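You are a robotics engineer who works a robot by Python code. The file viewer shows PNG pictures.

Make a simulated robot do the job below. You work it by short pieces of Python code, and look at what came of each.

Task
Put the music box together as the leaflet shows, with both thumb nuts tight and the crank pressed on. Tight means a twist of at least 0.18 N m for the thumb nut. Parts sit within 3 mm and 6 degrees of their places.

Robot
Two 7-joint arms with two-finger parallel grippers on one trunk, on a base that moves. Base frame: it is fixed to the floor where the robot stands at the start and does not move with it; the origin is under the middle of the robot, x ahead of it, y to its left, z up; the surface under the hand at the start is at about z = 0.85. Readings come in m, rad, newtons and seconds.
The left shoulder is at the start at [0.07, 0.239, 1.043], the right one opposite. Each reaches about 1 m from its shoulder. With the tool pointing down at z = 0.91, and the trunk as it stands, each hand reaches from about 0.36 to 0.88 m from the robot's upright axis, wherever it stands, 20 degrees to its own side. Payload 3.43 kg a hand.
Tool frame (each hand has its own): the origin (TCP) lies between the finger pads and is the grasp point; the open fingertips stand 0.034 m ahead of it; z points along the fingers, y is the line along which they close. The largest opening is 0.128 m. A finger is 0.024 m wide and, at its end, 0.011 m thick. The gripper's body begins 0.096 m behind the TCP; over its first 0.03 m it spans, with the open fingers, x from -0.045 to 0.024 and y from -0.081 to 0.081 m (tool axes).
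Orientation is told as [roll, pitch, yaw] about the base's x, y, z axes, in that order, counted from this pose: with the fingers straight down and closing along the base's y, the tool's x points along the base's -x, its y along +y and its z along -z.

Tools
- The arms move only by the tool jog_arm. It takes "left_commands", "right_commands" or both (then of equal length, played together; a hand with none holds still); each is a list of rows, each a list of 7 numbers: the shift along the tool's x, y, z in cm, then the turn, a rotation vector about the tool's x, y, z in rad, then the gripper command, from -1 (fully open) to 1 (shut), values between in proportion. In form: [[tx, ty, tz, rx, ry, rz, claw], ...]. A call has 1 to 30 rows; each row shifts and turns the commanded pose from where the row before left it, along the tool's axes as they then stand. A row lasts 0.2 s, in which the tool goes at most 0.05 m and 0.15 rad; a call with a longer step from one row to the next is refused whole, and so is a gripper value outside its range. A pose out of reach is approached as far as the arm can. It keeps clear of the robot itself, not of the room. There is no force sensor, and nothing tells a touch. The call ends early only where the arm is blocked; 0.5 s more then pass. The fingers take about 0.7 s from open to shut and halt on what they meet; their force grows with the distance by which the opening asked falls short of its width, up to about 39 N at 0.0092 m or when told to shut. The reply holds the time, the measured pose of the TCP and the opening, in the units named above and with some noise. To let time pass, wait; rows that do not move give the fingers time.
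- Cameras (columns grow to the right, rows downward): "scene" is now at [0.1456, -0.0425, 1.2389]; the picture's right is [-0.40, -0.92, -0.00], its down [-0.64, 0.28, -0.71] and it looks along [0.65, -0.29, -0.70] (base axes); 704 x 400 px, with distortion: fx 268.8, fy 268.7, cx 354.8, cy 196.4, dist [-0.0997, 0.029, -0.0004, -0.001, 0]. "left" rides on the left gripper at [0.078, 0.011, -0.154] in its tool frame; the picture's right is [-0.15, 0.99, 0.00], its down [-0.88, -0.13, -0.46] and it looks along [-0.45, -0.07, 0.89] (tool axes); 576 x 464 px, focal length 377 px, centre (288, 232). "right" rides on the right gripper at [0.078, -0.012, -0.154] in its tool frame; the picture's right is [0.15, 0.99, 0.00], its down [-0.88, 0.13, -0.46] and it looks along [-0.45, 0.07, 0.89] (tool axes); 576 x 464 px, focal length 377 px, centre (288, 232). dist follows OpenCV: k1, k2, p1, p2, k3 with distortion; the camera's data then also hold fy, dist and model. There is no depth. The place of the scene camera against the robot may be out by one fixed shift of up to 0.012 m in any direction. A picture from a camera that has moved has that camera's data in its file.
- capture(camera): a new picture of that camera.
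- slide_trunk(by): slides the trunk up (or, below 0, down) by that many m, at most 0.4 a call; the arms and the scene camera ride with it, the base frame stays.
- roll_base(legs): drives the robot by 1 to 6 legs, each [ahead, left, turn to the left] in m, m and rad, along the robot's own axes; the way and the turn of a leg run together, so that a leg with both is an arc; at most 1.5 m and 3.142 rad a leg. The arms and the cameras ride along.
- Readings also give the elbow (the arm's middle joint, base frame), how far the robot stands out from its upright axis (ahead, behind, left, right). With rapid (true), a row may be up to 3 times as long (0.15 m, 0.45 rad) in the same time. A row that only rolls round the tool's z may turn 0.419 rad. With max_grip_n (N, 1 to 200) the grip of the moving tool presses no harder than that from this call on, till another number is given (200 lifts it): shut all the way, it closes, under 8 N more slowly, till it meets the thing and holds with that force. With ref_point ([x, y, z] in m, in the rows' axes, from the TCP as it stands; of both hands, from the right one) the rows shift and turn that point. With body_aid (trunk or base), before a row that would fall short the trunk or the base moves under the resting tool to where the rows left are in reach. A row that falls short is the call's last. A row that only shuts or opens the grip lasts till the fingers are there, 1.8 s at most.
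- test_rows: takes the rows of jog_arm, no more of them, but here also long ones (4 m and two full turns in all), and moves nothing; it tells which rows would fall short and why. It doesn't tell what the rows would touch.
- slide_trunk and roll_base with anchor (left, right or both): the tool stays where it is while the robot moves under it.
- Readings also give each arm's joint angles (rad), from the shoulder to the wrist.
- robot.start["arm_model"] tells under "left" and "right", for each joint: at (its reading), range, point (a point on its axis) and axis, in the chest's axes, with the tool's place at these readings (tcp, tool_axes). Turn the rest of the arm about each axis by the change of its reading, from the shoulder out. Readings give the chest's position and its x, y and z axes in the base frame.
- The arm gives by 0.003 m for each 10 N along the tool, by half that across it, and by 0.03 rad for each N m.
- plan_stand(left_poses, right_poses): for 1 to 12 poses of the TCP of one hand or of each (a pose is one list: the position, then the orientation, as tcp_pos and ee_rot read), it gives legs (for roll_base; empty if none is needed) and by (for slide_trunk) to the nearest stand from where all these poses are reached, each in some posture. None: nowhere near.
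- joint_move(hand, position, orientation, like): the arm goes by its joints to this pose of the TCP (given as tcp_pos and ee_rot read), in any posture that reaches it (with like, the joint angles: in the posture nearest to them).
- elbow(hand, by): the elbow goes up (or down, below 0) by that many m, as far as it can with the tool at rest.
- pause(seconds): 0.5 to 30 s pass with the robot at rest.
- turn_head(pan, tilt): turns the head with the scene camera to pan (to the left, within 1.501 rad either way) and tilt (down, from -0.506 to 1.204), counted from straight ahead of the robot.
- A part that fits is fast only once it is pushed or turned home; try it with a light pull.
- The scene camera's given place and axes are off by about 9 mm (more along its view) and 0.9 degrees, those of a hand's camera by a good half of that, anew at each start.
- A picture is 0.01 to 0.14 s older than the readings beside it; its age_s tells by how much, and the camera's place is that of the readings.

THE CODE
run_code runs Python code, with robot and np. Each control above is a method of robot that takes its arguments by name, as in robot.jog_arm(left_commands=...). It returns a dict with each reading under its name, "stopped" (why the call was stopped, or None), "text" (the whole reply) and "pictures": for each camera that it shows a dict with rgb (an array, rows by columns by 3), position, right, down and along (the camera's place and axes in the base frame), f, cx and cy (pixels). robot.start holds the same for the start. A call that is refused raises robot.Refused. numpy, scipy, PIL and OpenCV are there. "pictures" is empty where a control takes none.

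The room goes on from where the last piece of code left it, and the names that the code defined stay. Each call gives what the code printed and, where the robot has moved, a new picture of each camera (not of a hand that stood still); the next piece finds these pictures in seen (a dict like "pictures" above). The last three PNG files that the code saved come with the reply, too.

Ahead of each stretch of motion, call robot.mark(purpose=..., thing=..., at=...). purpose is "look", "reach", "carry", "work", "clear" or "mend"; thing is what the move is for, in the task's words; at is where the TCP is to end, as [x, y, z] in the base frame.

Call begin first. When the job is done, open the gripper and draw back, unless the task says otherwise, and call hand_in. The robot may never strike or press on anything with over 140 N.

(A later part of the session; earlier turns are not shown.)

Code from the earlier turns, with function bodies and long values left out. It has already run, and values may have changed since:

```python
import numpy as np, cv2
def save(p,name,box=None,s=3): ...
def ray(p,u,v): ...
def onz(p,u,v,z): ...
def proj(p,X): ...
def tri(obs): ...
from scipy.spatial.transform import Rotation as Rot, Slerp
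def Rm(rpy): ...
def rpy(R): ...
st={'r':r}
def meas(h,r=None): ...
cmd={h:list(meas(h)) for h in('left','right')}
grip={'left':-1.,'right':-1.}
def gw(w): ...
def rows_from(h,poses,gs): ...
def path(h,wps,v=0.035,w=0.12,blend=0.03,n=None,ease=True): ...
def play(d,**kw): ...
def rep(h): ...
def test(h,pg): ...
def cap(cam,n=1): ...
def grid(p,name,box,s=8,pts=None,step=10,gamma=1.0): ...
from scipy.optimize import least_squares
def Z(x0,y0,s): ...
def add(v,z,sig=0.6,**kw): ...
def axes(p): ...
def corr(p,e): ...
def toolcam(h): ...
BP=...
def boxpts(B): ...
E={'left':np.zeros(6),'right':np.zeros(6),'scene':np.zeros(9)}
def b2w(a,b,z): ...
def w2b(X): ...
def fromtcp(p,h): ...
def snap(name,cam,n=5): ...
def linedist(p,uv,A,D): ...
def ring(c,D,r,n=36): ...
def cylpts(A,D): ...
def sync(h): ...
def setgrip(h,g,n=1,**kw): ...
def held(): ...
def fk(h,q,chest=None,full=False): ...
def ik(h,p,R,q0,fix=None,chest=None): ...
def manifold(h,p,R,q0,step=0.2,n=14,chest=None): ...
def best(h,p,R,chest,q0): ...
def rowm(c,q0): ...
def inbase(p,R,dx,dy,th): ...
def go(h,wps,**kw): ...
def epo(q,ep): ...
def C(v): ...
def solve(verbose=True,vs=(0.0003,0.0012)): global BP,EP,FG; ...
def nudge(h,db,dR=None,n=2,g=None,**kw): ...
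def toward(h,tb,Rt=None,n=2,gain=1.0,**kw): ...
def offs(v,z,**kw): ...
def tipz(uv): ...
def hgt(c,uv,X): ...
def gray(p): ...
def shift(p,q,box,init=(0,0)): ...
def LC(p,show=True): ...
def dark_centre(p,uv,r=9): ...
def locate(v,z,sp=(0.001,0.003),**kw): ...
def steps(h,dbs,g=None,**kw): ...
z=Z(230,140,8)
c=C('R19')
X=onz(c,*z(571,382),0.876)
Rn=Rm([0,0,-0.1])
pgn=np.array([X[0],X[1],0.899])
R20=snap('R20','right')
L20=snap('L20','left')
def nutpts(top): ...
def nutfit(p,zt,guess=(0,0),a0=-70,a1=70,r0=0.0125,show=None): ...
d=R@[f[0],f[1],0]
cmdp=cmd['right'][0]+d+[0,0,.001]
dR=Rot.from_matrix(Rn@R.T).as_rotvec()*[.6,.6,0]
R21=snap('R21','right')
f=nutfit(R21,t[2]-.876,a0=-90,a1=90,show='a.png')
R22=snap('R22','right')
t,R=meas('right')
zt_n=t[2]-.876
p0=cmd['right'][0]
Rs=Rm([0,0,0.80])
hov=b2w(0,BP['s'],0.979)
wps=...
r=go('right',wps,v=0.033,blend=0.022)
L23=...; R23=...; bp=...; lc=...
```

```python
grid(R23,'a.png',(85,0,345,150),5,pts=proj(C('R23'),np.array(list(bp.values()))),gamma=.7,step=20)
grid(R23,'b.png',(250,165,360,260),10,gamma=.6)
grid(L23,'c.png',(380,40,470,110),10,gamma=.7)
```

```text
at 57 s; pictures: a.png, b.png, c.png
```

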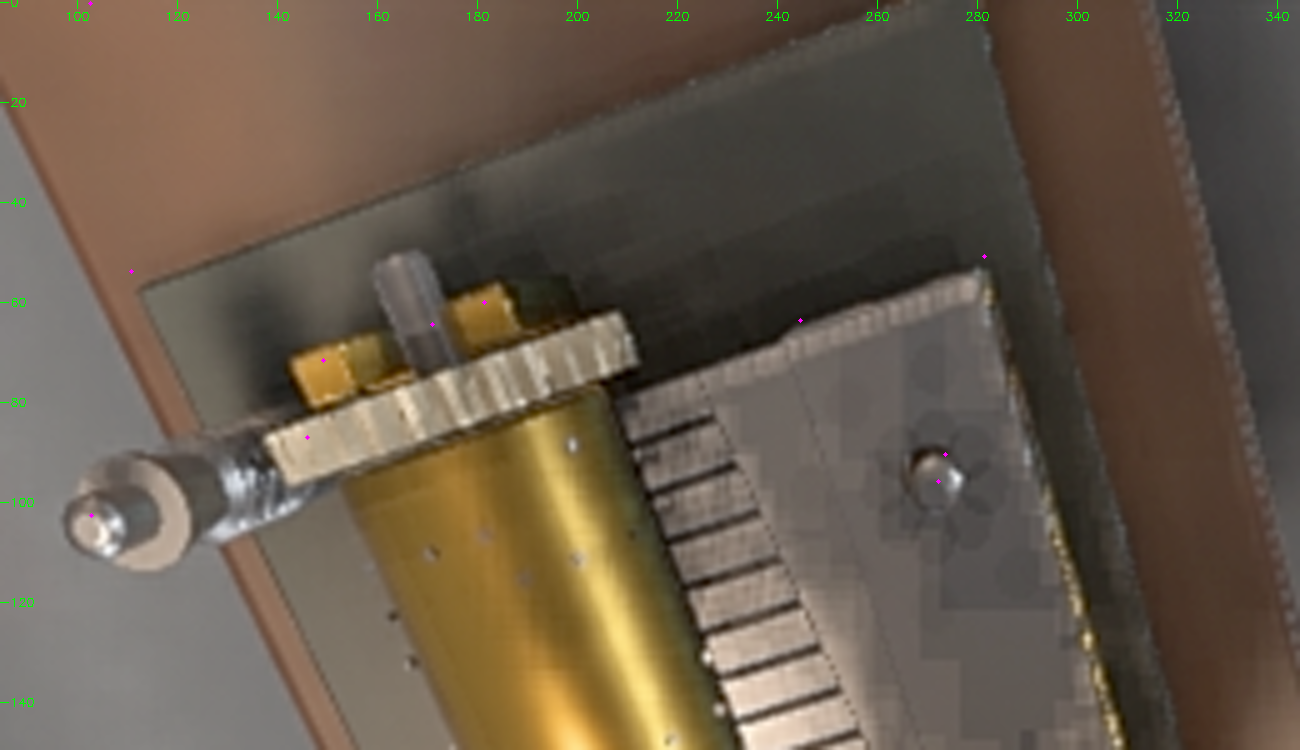

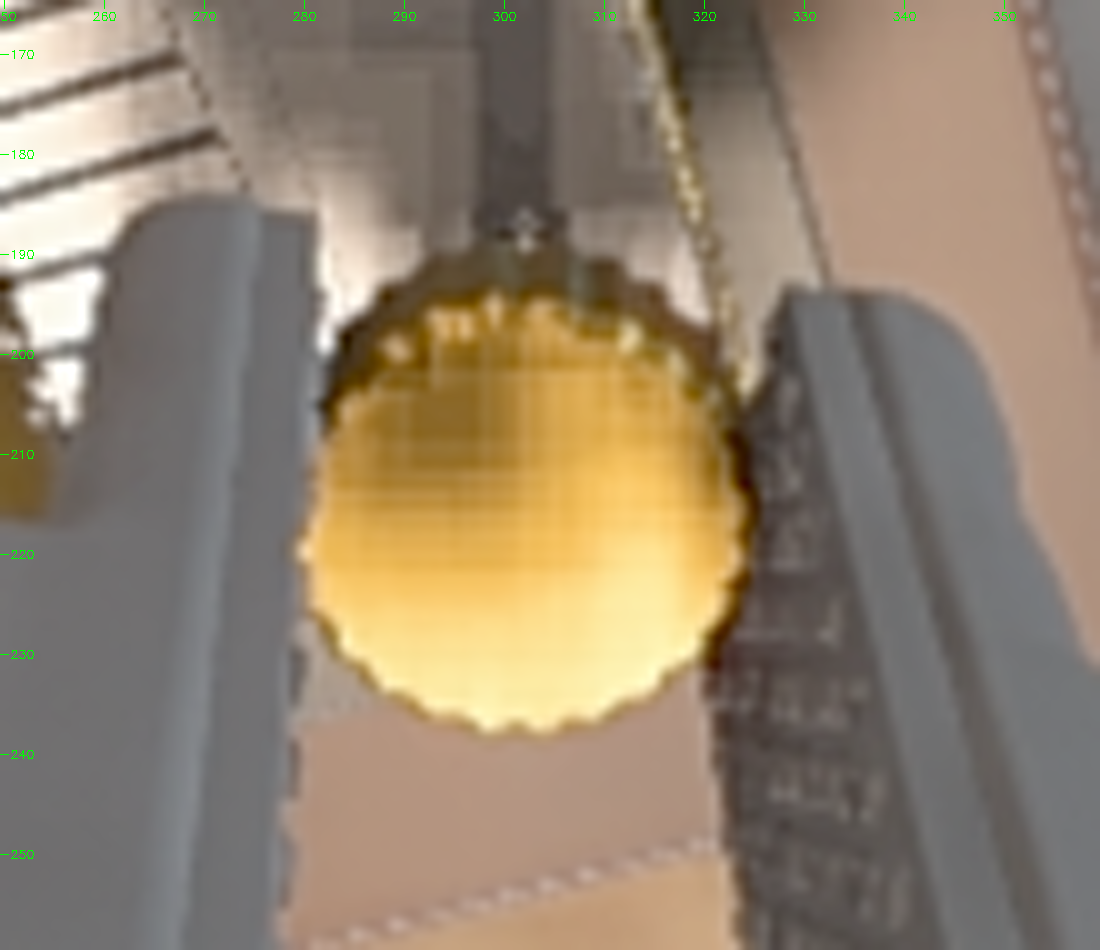

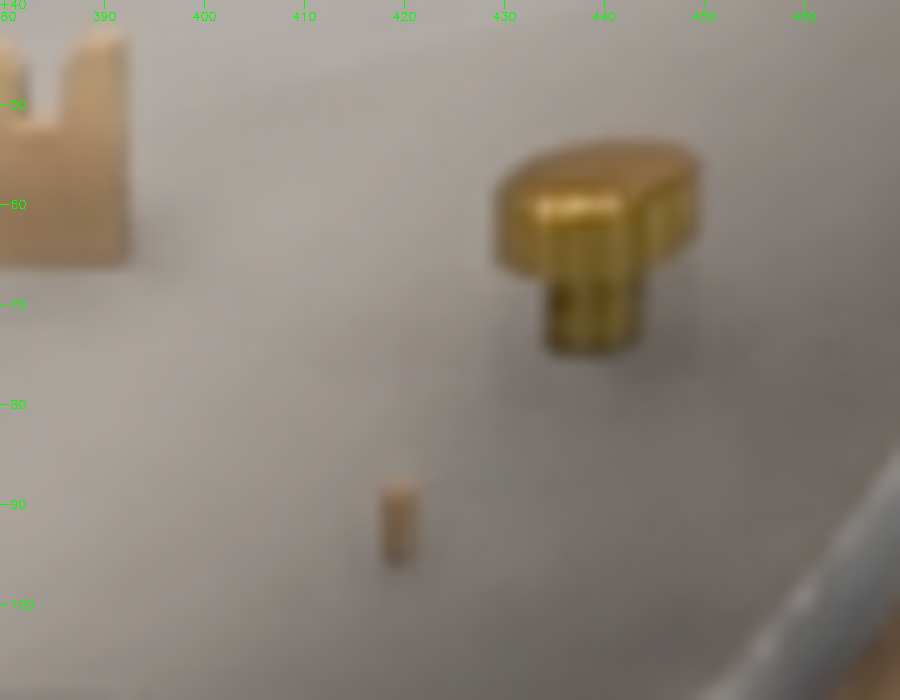

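```python
def locate2(v,obs,sp=(0.001,0.003)):
    return locate(v,lambda u,w:(u,w),sp,**obs)
za=Z(85,0,5);zb=Z(130,60,4)
c=locate2('R23',dict(pBR=za(138,289),shaft=za(90,530),uRB=za(324,376),sR=za(937,492),tBL=zb(326,872),pBL=zb(309,786)))
t,R=meas('right');tc=corr(toolcam('right'),E['right'])
Xt=onz(tc,*Z(250,165,10)(524,513),zt_n);print('in tool',Xt*1000)
def tool2w(c,X):
    """tool-frame point -> world by the located hand camera"""
    tc=corr(toolcam('right'),E['right']);return c['position']+axes(c)@axes(tc).T@(np.array(X)-tc['position'])
top=tool2w(c,Xt);foot=tool2w(c,Xt+[0,0,.0205]);print(w2b(top),w2b(foot))
up=np.array([0,0,1.])
grid(L23,'b.png',(240,100,310,170),14,gamma=.6,pts=proj(lc,np.vstack([ring(foot,up,.0065,24),ring(top,up,.012),ring(top-up*.010,up,.012),ring(bp['sL'],up,.0025,12)])),step=5)
```

```text
R23 ve [ 0.7 -0.7 -0.9  1.5 -2.6  1. ] res [-0.8 -0.6  0.8  0.   0.1 -0.2 -0.3  0.3 -0.   0.5  0.1  0.1]
in tool [ 1.1375 -0.3038 22.3   ]
[0.0009 0.0268 0.9584] [0.0009 0.0269 0.9379]
at 57 s; pictures: b.png
```

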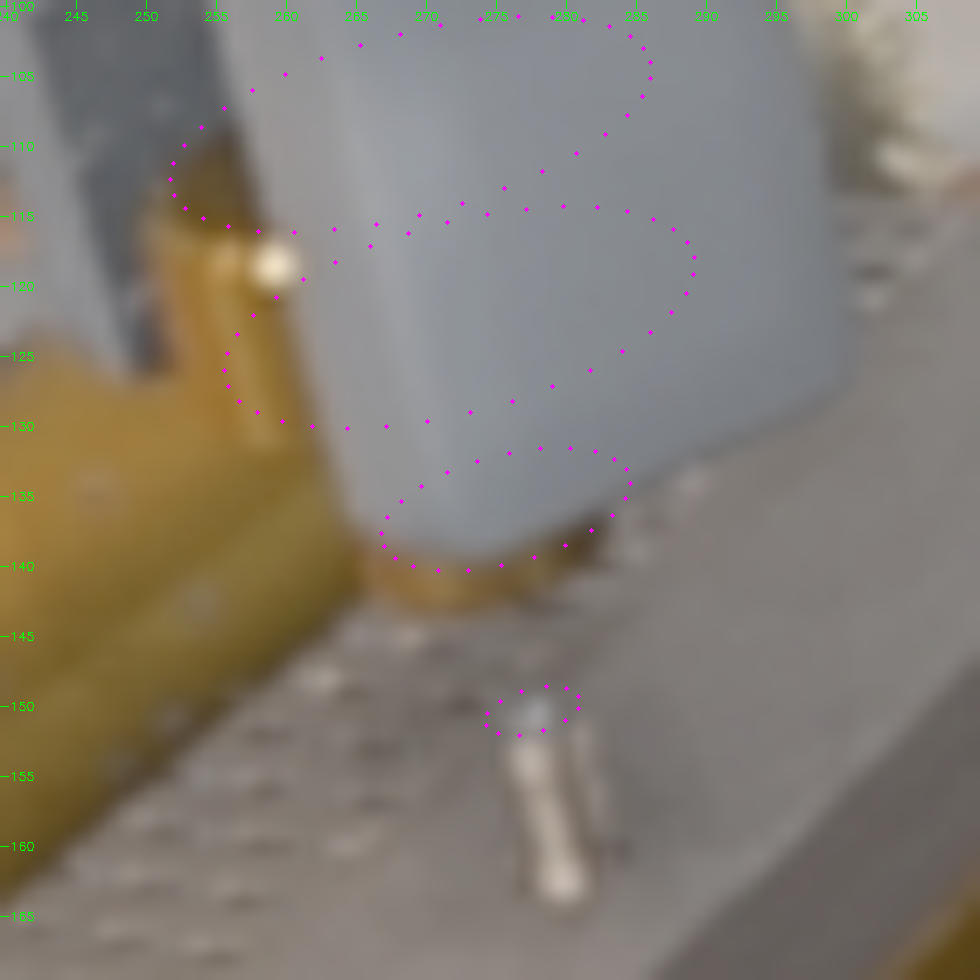

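```python
z14=Z(240,100,14)
def sdist(p,uv,A):
    o,d=ray(p,*uv);n=np.cross(d,[0,0,1.]);return (o-A)@n/np.linalg.norm(n)
for nme,xy in dict(headL=(143,235),headL2=(180,400),footL=(360,555),footR=(612,505),studL=(503,770),studR=(592,770)).items(): print(nme,round(sdist(lc,z14(*xy),bp['sL'])*1000,2))
o,d=ray(lc,*z14(500,600));nL=np.cross(d,[0,0,1.]);nL/=np.linalg.norm(nL);print('n in box',w2b(nL+b2w(0,0,0)))
print('estimate along n',(foot-bp['sL'])@nL*1000)
for zt in(.0223,.0235,.025):
    X=tool2w(c,onz(tc,*Z(250,165,10)(524,513),zt));print(zt,w2b(X),(X-bp['sL'])@nL*1000)
```

```text
headL -12.46
headL2 -12.97
footL -6.46
footR 6.47
studL -2.24
studR 2.24
n in box [-0.7522 -0.659   0.    ]
estimate along n 1.2275721216556266
0.0223 [0.0009 0.0268 0.9584] 1.3373651999518898
0.0235 [0.001  0.0273 0.9572] 0.8836911655686155
0.025 [0.0012 0.028  0.9557] 0.3165986225895328
at 57 s; pictures: none, as the robot has not moved
```

```python
robot.mark(purpose="carry", thing="thumb nut", at=b2w(0,BP['s'],0.97).tolist())
r=nudge('right',[-0.0011,0.0016,-0.006],dR=np.array([-.004,.003,0]),n=2);print(w2b(meas('right')[0]))
R24=snap('R24','right');L24=snap('L24','left');lc=LC(L24)
def nutov(p,lc,s,zf,name,box=(240,105,310,175)):
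    f=b2w(0,s*BP['s'],zf)
    grid(p,name,box,14,gamma=.6,pts=proj(lc,np.vstack([ring(f,up,.0065,24),ring(f+up*.0215,up,.0123),ring(b2w(0,s*BP['s'],BP['zs']),up,.0025,12)])),step=5)
nutov(L24,lc,1,0.9297,'b.png')
grid(R24,'a.png',(80,20,400,300),4,pts=proj(C('R24'),np.array(list(bp.values()))),gamma=.7,step=20)
```

```text
right t 57.4 pos [0.4686 0.0264 0.9749] rpy [0.    0.002 0.806] w 0.0235 err mm [-0.4 -1.8  1.9] rot err [ 0.0026 -0.0016  0.006 ] q [-0.86, 2.496, 1.096, 1.962, -1.061, 1.372, -2.721]
[-0.001   0.0296  0.9749]
left shift [ 0.155  -0.2218] 0.999
at 57 s; pictures: scene, right, b.png, a.png
```

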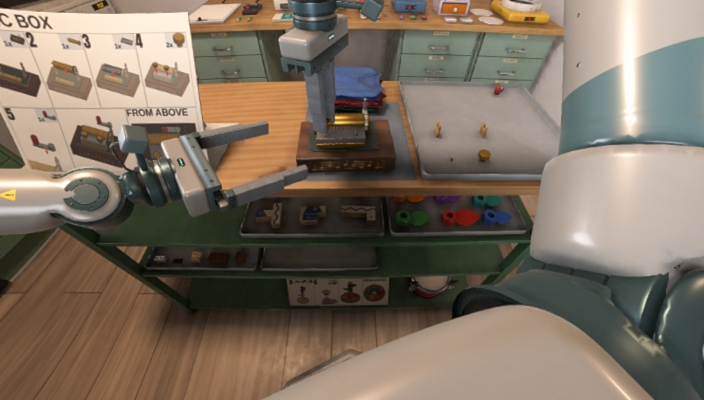

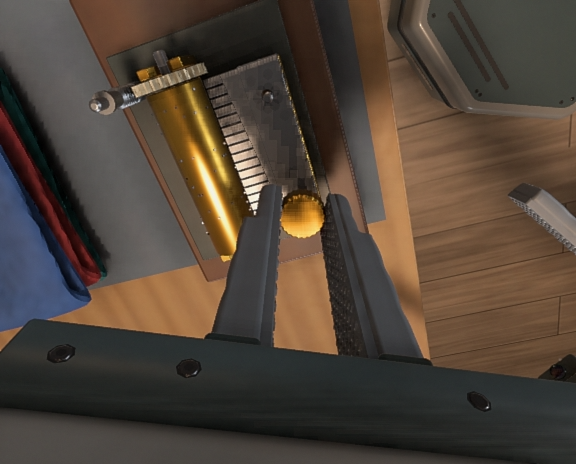

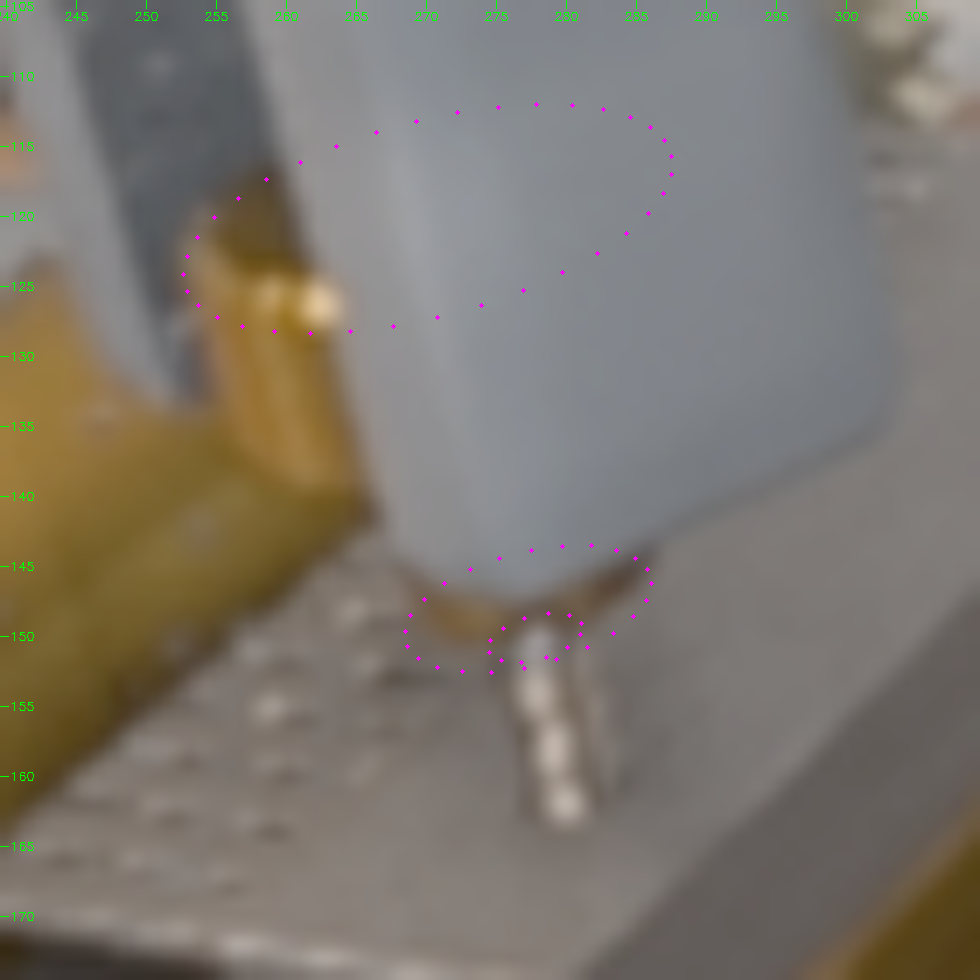

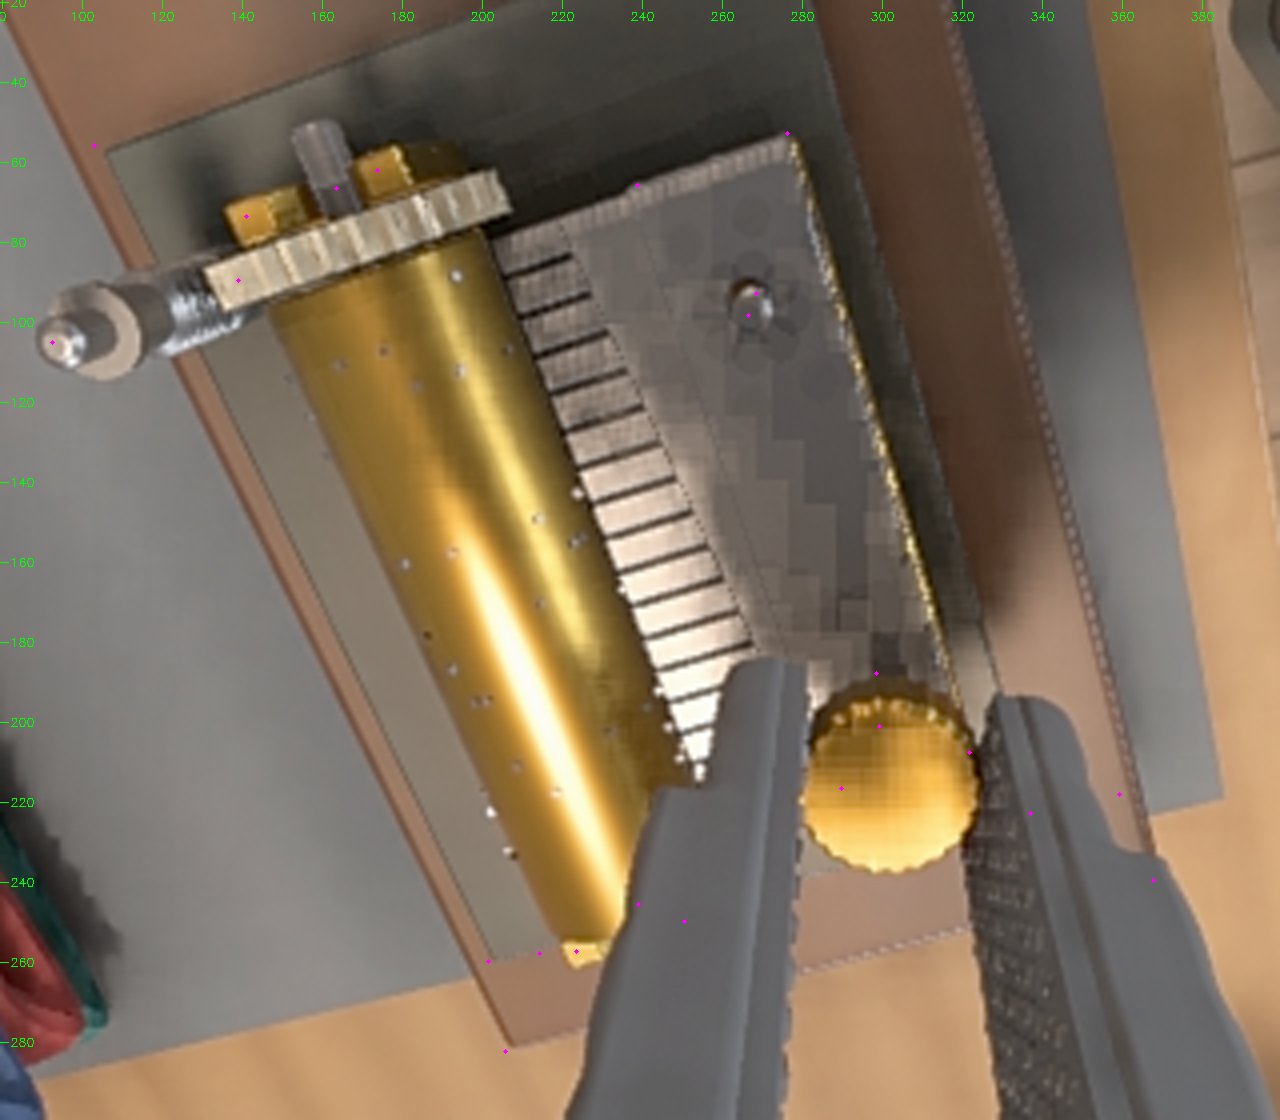

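```python
za=Z(80,20,4)
c=locate2('R24',dict(pBR=za(105,152),shaft=za(58,348),uRB=za(252,220),sR=za(751,316),tBL=za(512,1047),pBL=za(492,962)))
for zt in(.0223,.0235):
    X=tool2w(c,onz(tc,*Z(250,165,10)(524,513),zt));print(zt,w2b(X),(X-bp['sL'])@nL*1000)
z14=Z(240,105,14)
for nme,xy in dict(headL=(181,265),headL2=(215,420),footL=(398,575),footR=(655,553),studL=(518,720),studR=(605,720)).items(): print(nme,round(sdist(lc,z14(*xy),bp['sL'])*1000,2))
```

```text
R24 ve [ 0.3 -0.  -1.1 -0.3 -3.6  1. ] res [-0.8 -0.4  0.5 -0.4  0.1  0.2 -0.   0.4 -0.3  0.7  0.4 -0.3]
0.0223 [-0.001   0.0278  0.9536] 2.0286789743283737
0.0235 [-0.0008  0.0284  0.9524] 1.5814925201991443
headL -12.21
headL2 -12.73
footL -5.97
footR 7.03
studL -1.93
studR 2.47
at 57 s; pictures: none, as the robot has not moved
```

```python
r=steps('right',[(.0003,0,-.002),(0,0,-.0025),(0,0,-.0025)])
R25=snap('R25','right');L25=snap('L25','left');lc=LC(L25)
nutov(L25,lc,1,0.925,'b.png')
grid(R25,'a.png',(250,165,360,260),10,gamma=.6)
```

```text
right t 58.4 pos [0.4698 0.0265 0.9699] rpy [-0.002  0.004  0.806] w 0.0235 err mm [ 0.5 -1.6  3.9] rot err [-0.0003 -0.0016  0.006 ] q [-0.869, 2.501, 1.087, 1.965, -1.072, 1.361, -2.716]
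   box frame [0.0001 0.03   0.9699]
left shift [-0.0229  0.0008] 0.999
at 58 s; pictures: scene, right, b.png, a.png
```

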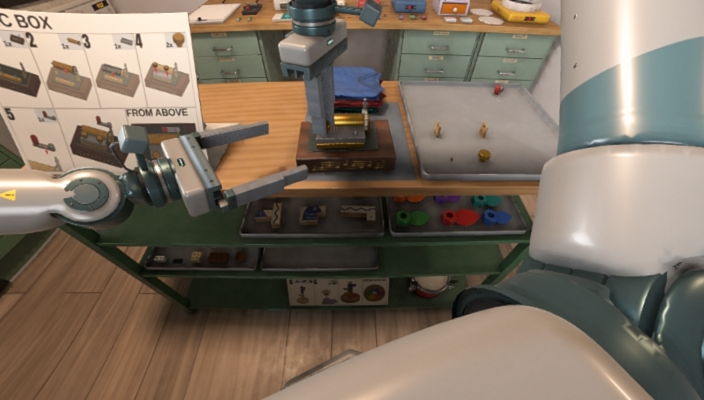

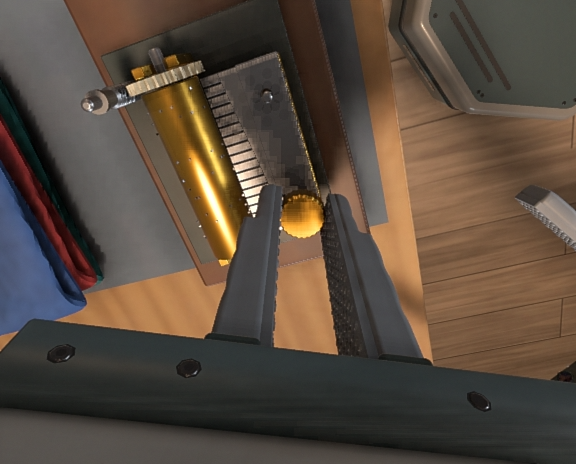

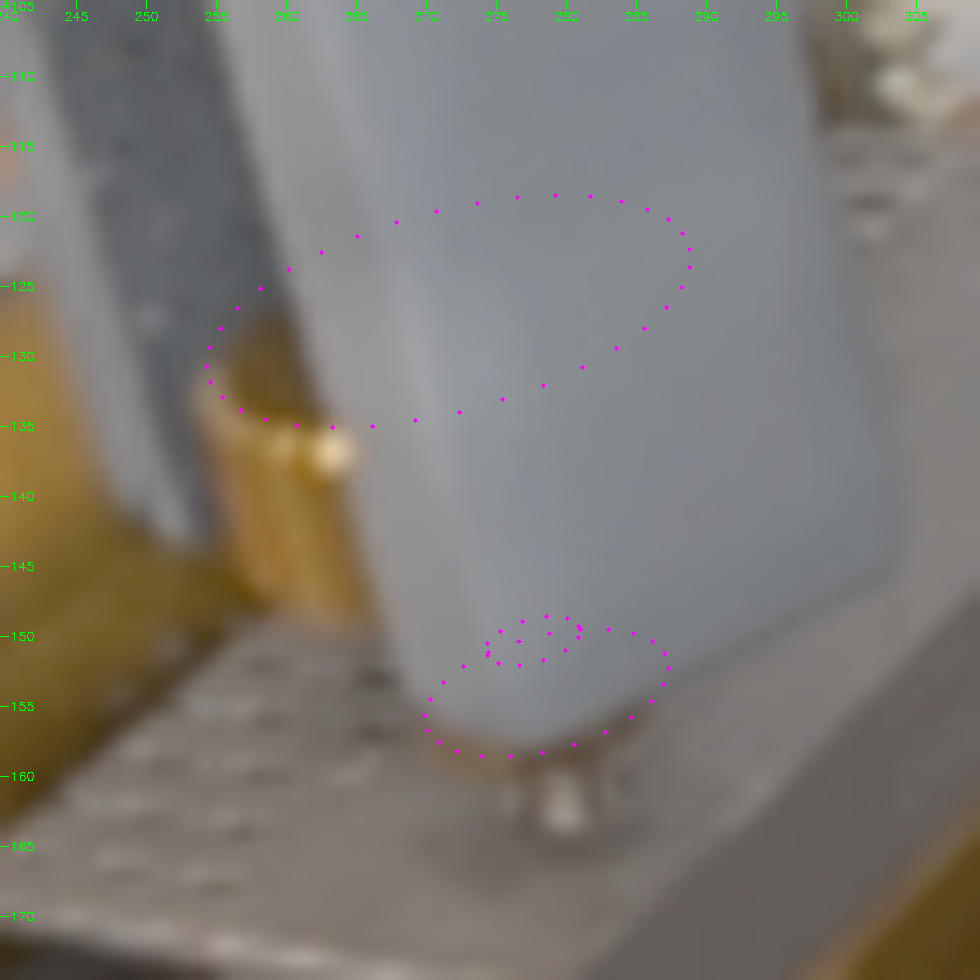

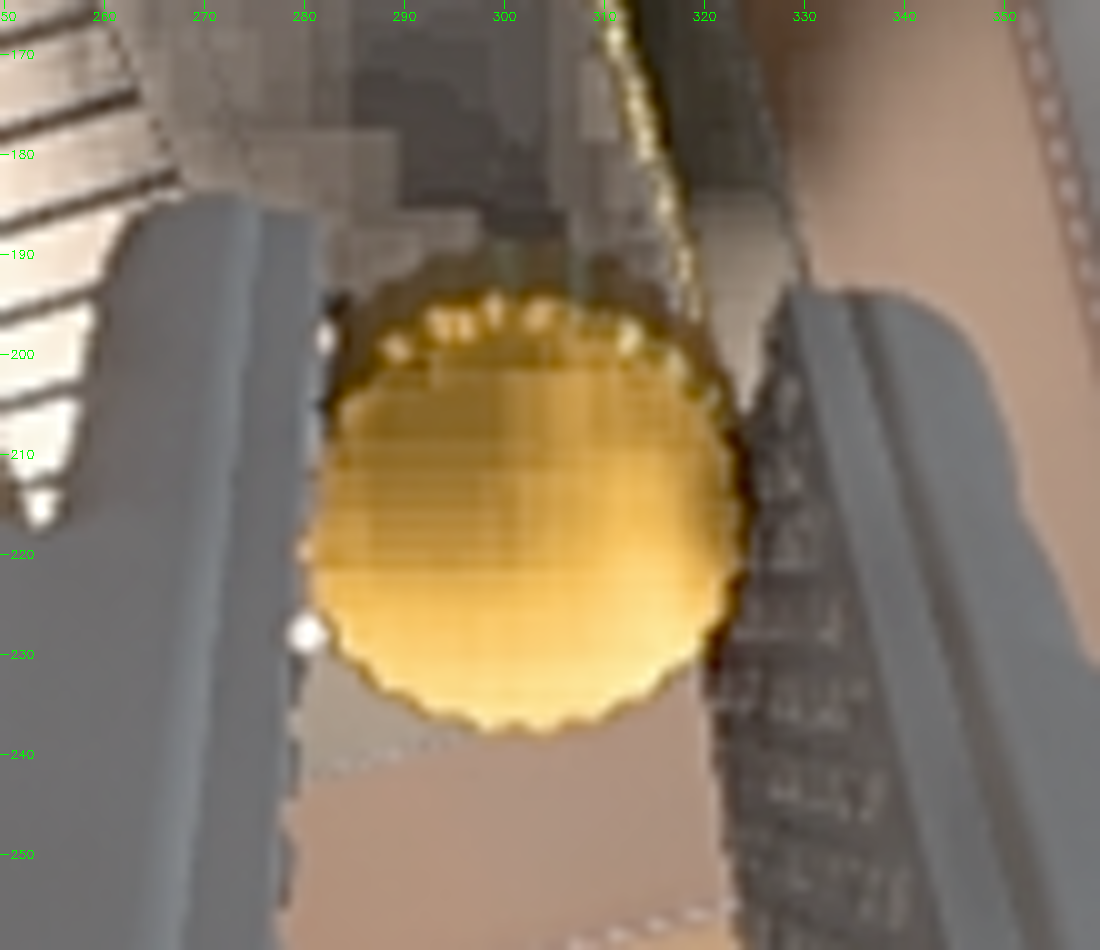

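```python
r=steps('right',[(0,0,-.0015),(0,0,-.0015)])
L26=snap('L26','left');lc=LC(L26)
print(shift(L25,L26,(250,126,292,156)))
nutov(L26,lc,1,0.925,'b.png')
```

```text
right t 58.9 pos [0.4695 0.0274 0.9663] rpy [-0.002  0.002  0.806] w 0.0235 err mm [ 0.2 -0.7  3.3] rot err [ 0.0012 -0.003   0.006 ] q [-0.873, 2.501, 1.086, 1.969, -1.075, 1.356, -2.714]
   box frame [-0.0004  0.0308  0.9663]
left shift [0.0833 0.1263] 0.998
(array([0.5324, 2.4761], dtype=float32), 0.9632365773495347)
at 59 s; pictures: scene, b.png
```

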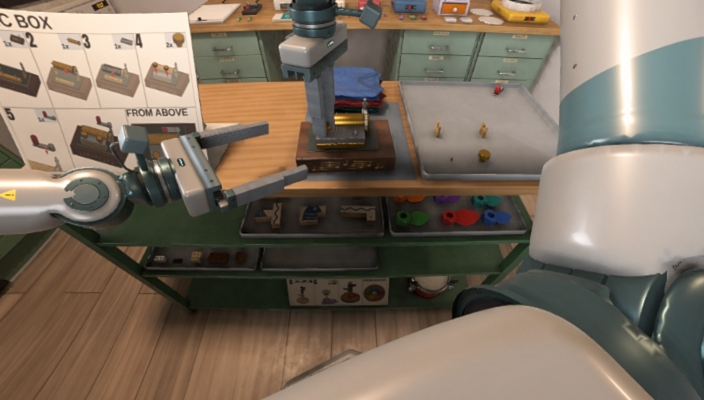

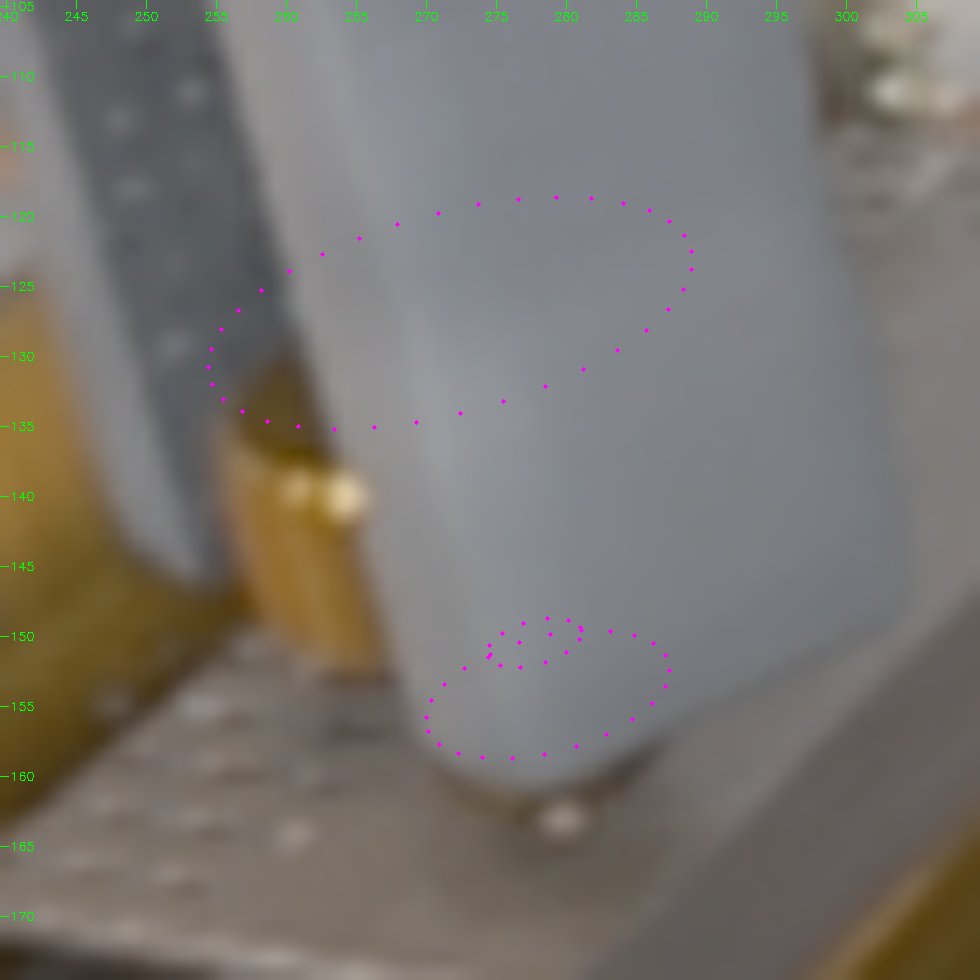

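```python
r=steps('right',[(0,0,-.002)])
L27=snap('L27','left');lc=LC(L27)
print(shift(L26,L27,(252,129,292,159)))
nutov(L27,lc,1,0.9219,'b.png')
print(r['text'])
```

```text
right t 59.4 pos [0.4694 0.0274 0.9663] rpy [-0.002  0.002  0.806] w 0.0235 err mm [ 0.1 -0.7  5.3] rot err [ 0.0012 -0.003   0.006 ] q [-0.873, 2.501, 1.086, 1.967, -1.077, 1.356, -2.714]
   box frame [-0.0005  0.0308  0.9663]
left shift [-0.2806  0.3247] 0.998
(array([-0.2199,  0.0538], dtype=float32), 0.9977464935891551)
clock: 59.4
left_tcp_pos: [0.4215, 0.142, 0.9486]
left_ee_rot: [-0.308, 1.357, 1.566]
left_grip_width: 0.128
left_joint angles: [1.864, 0.635, -2.077, 2.313, -0.651, -0.323, -0.953]
left_elbow: [0.302, 0.6673, 1.1311]
right_tcp_pos: [0.4694, 0.0274, 0.9663]
right_ee_rot: [-0.002, 0.002, 0.806]
right_grip_width: 0.0235
right_joint angles: [-0.873, 2.501, 1.086, 1.967, -1.077, 1.356, -2.714]
right_elbow: [0.3272, -0.2758, 1.2655]
right joints allow a turn about the tool's z of: [5.76, -0.349]
trunk travel left (down, up): [-0.522, 0.418]
robot x, y, heading: [-0.0723, 0.1633, 0.096]
stands out: [0.587, 0.299, 0.552, 0.554]
chest position: [-0.0684, 0.1605, 1.0413]
chest axes: [[0.9954, 0.0959, -0.0035], [-0.0959, 0.9954, 0.0002], [0.0035, 0.0001, 1.0]]
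head pan, tilt: [-0.452, 0.85]
at 59 s; pictures: scene, b.png
```

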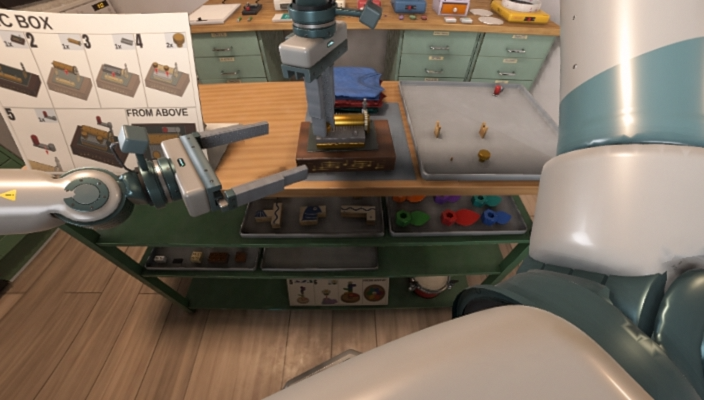

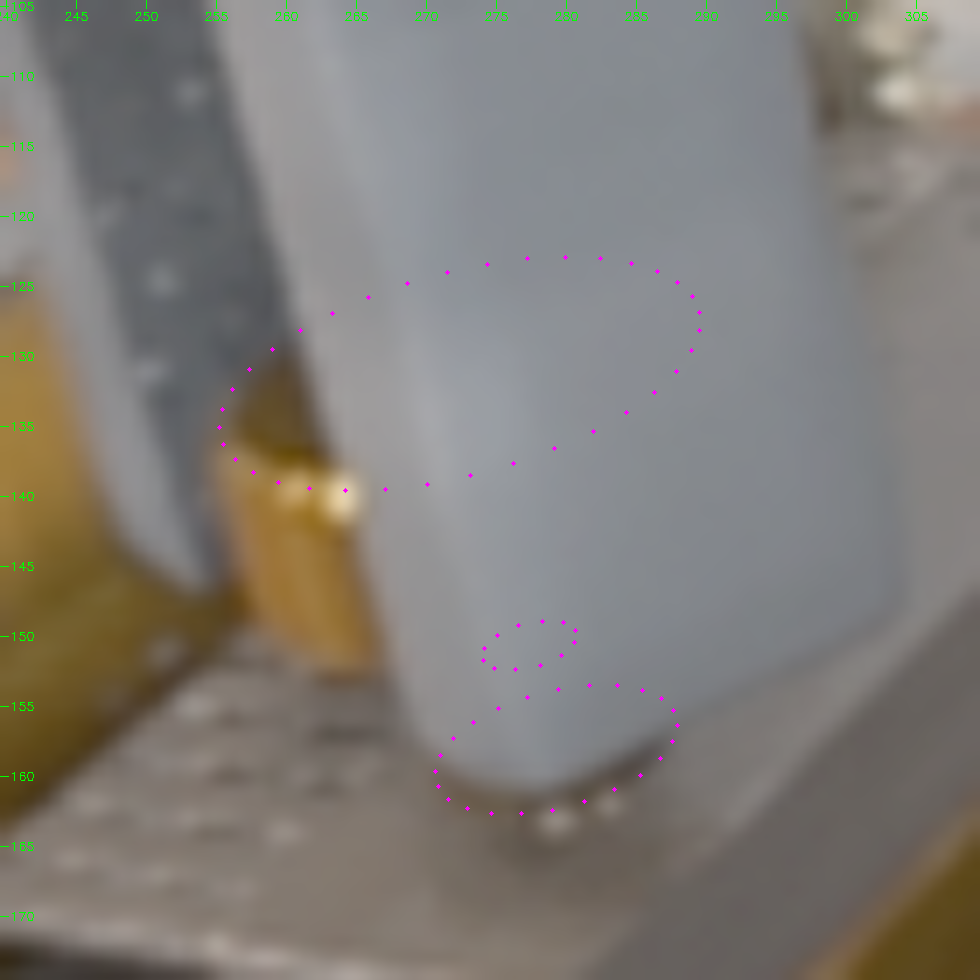

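```python
def roll(ang,n=None,g=None,h='right',ease=True,**kw):
    if n is None: n=int(np.ceil(abs(ang)/0.40+(0.8 if ease else 0)))
    w=np.ones(n)
    if ease and n>=4: w[0]=w[-1]=0.6
    w=w/w.sum()*ang;g=grip[h] if g is None else g
    r=robot.jog_arm(**{h+'_commands':[[0,0,0,0,0,float(a),g] for a in w]},**kw);st['r']=r
    cmd[h][1]=cmd[h][1]@Rot.from_rotvec([0,0,ang]).as_matrix();grip[h]=g;rep(h)
    if r['stopped'] or 'out of reach' in r['text']: print(r['text'])
    return r
def boxmove(p,ref):
    return [shift(ref,p,b)[0].round(2) for b in((285,205,345,290),(180,185,240,250),(355,115,410,175),(100,300,250,380))]
robot.mark(purpose="work", thing="thumb nut", at=b2w(0,BP['s'],0.963).tolist())
r=roll(2.4)
L28=snap('L28','left');R28=snap('R28','right');lc=LC(L28);print(boxmove(L28,L27))
nutov(L28,lc,1,0.9219,'b.png')
grid(R28,'a.png',(250,165,360,260),10,gamma=.6)
```

```text
right t 61.4 pos [0.4693 0.0273 0.9659] rpy [ 0.002 -0.005 -1.595] w 0.0235 err mm [-0.  -0.8  4.9] rot err [-0.001  -0.0049  0.005 ] q [-0.756, 2.562, 0.913, 1.97, -0.993, 1.234, -0.389]
left shift [0.1452 0.0775] 0.996
[array([ 0.42, -0.22], dtype=float32), array([ 0.15, -0.17], dtype=float32), array([ 0.25, -0.14], dtype=float32), array([-0.15,  0.21], dtype=float32)]
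at 61 s; pictures: scene, right, b.png, a.png
```

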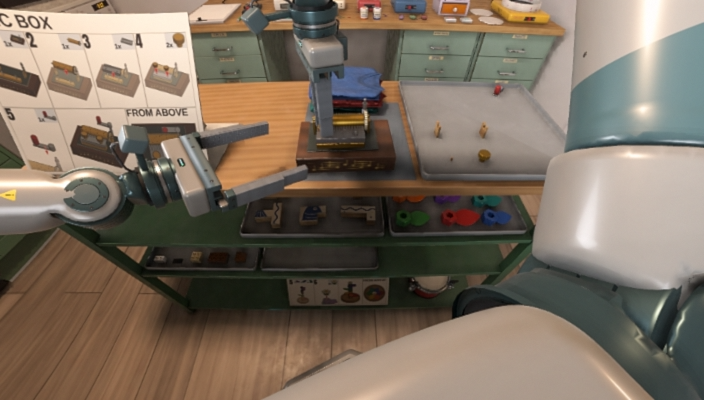

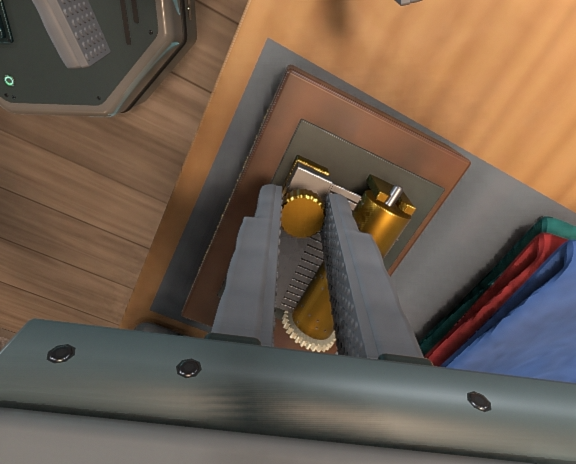

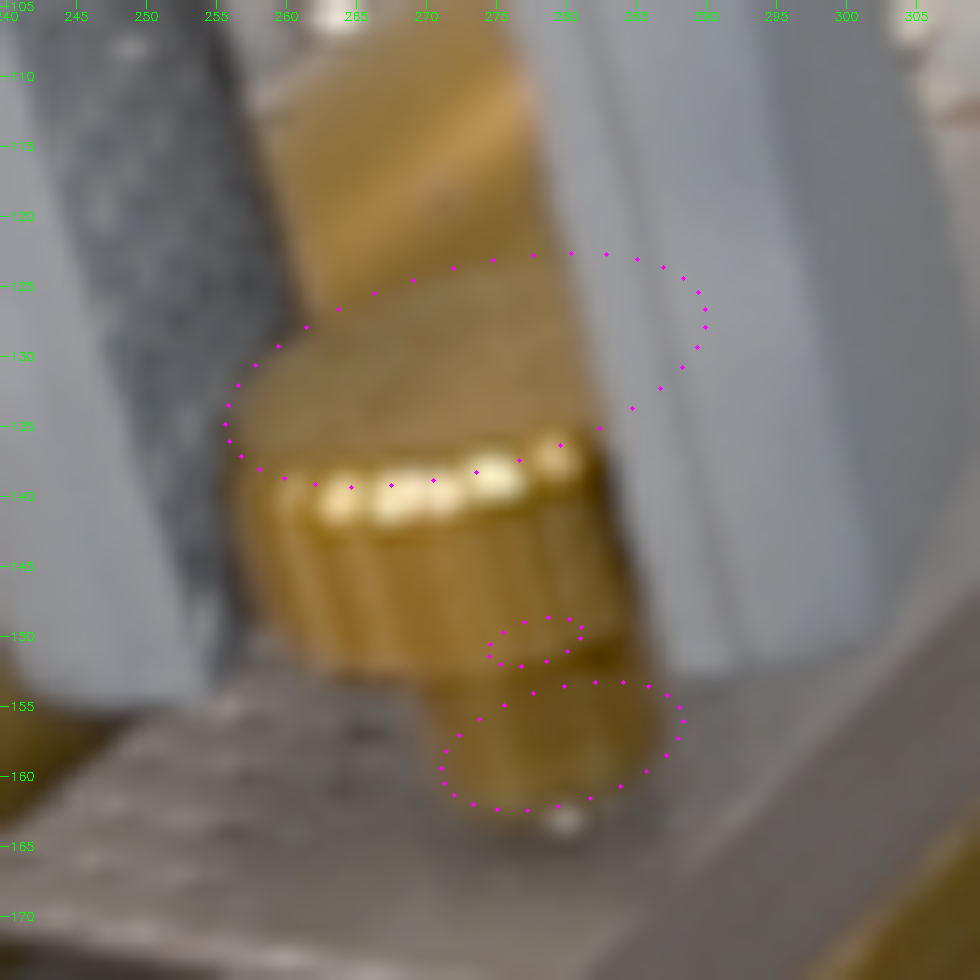

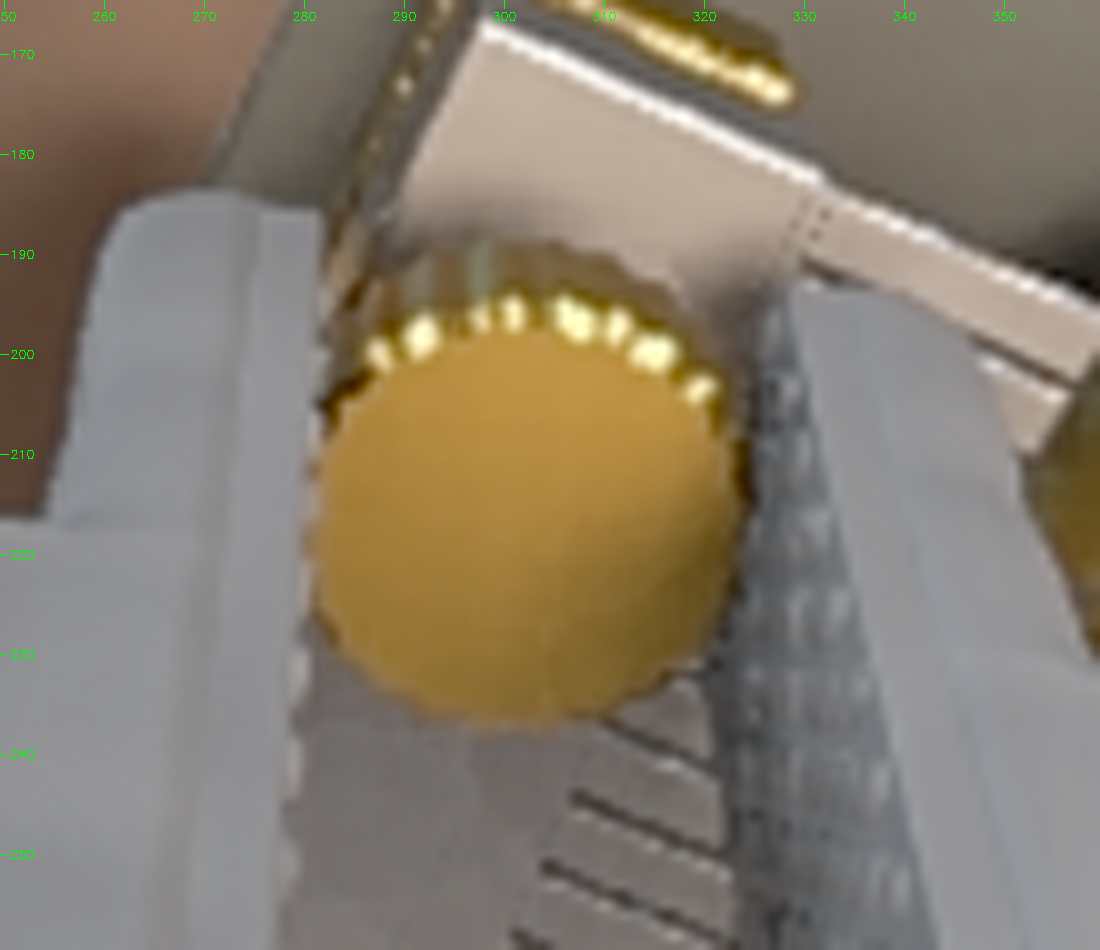

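```python
print(r['text'].split('right_elbow')[1][:200])
t_=robot.test_rows(right_commands=[[0,0,0,0,0,0.4,1]]*8)['text'];print(t_)
if 'every row' in t_:
    r=roll(3.2)
    L29=snap('L29','left');R29=snap('R29','right');lc=LC(L29);print(boxmove(L29,L27))
    nutov(L29,lc,1,0.9219,'b.png')
    grid(R29,'a.png',(250,165,360,260),10,gamma=.6)
```

```text
: [0.3103, -0.2575, 1.3002]
right joints allow a turn about the tool's z of: [3.316, -2.793]
trunk travel left (down, up): [-0.522, 0.418]
robot x, y, heading: [-0.0723, 0.1633, 0.096]
stands out: [0.
every row is in reach
right t 63.7 pos [0.469 0.027 0.965] rpy [0.001 0.    1.488] w 0.0235 err mm [-0.3 -1.1  4. ] rot err [ 0.0041 -0.002   0.0048] q [-0.756, 2.56, 0.913, 1.969, -0.99, 1.232, 2.81]
left shift [ 0.1764 -0.0343] 0.999
[array([ 0.46, -0.37], dtype=float32), array([ 0.27, -0.22], dtype=float32), array([ 0.39, -0.32], dtype=float32), array([-0.14,  0.23], dtype=float32)]
at 64 s; pictures: scene, right, b.png, a.png
```

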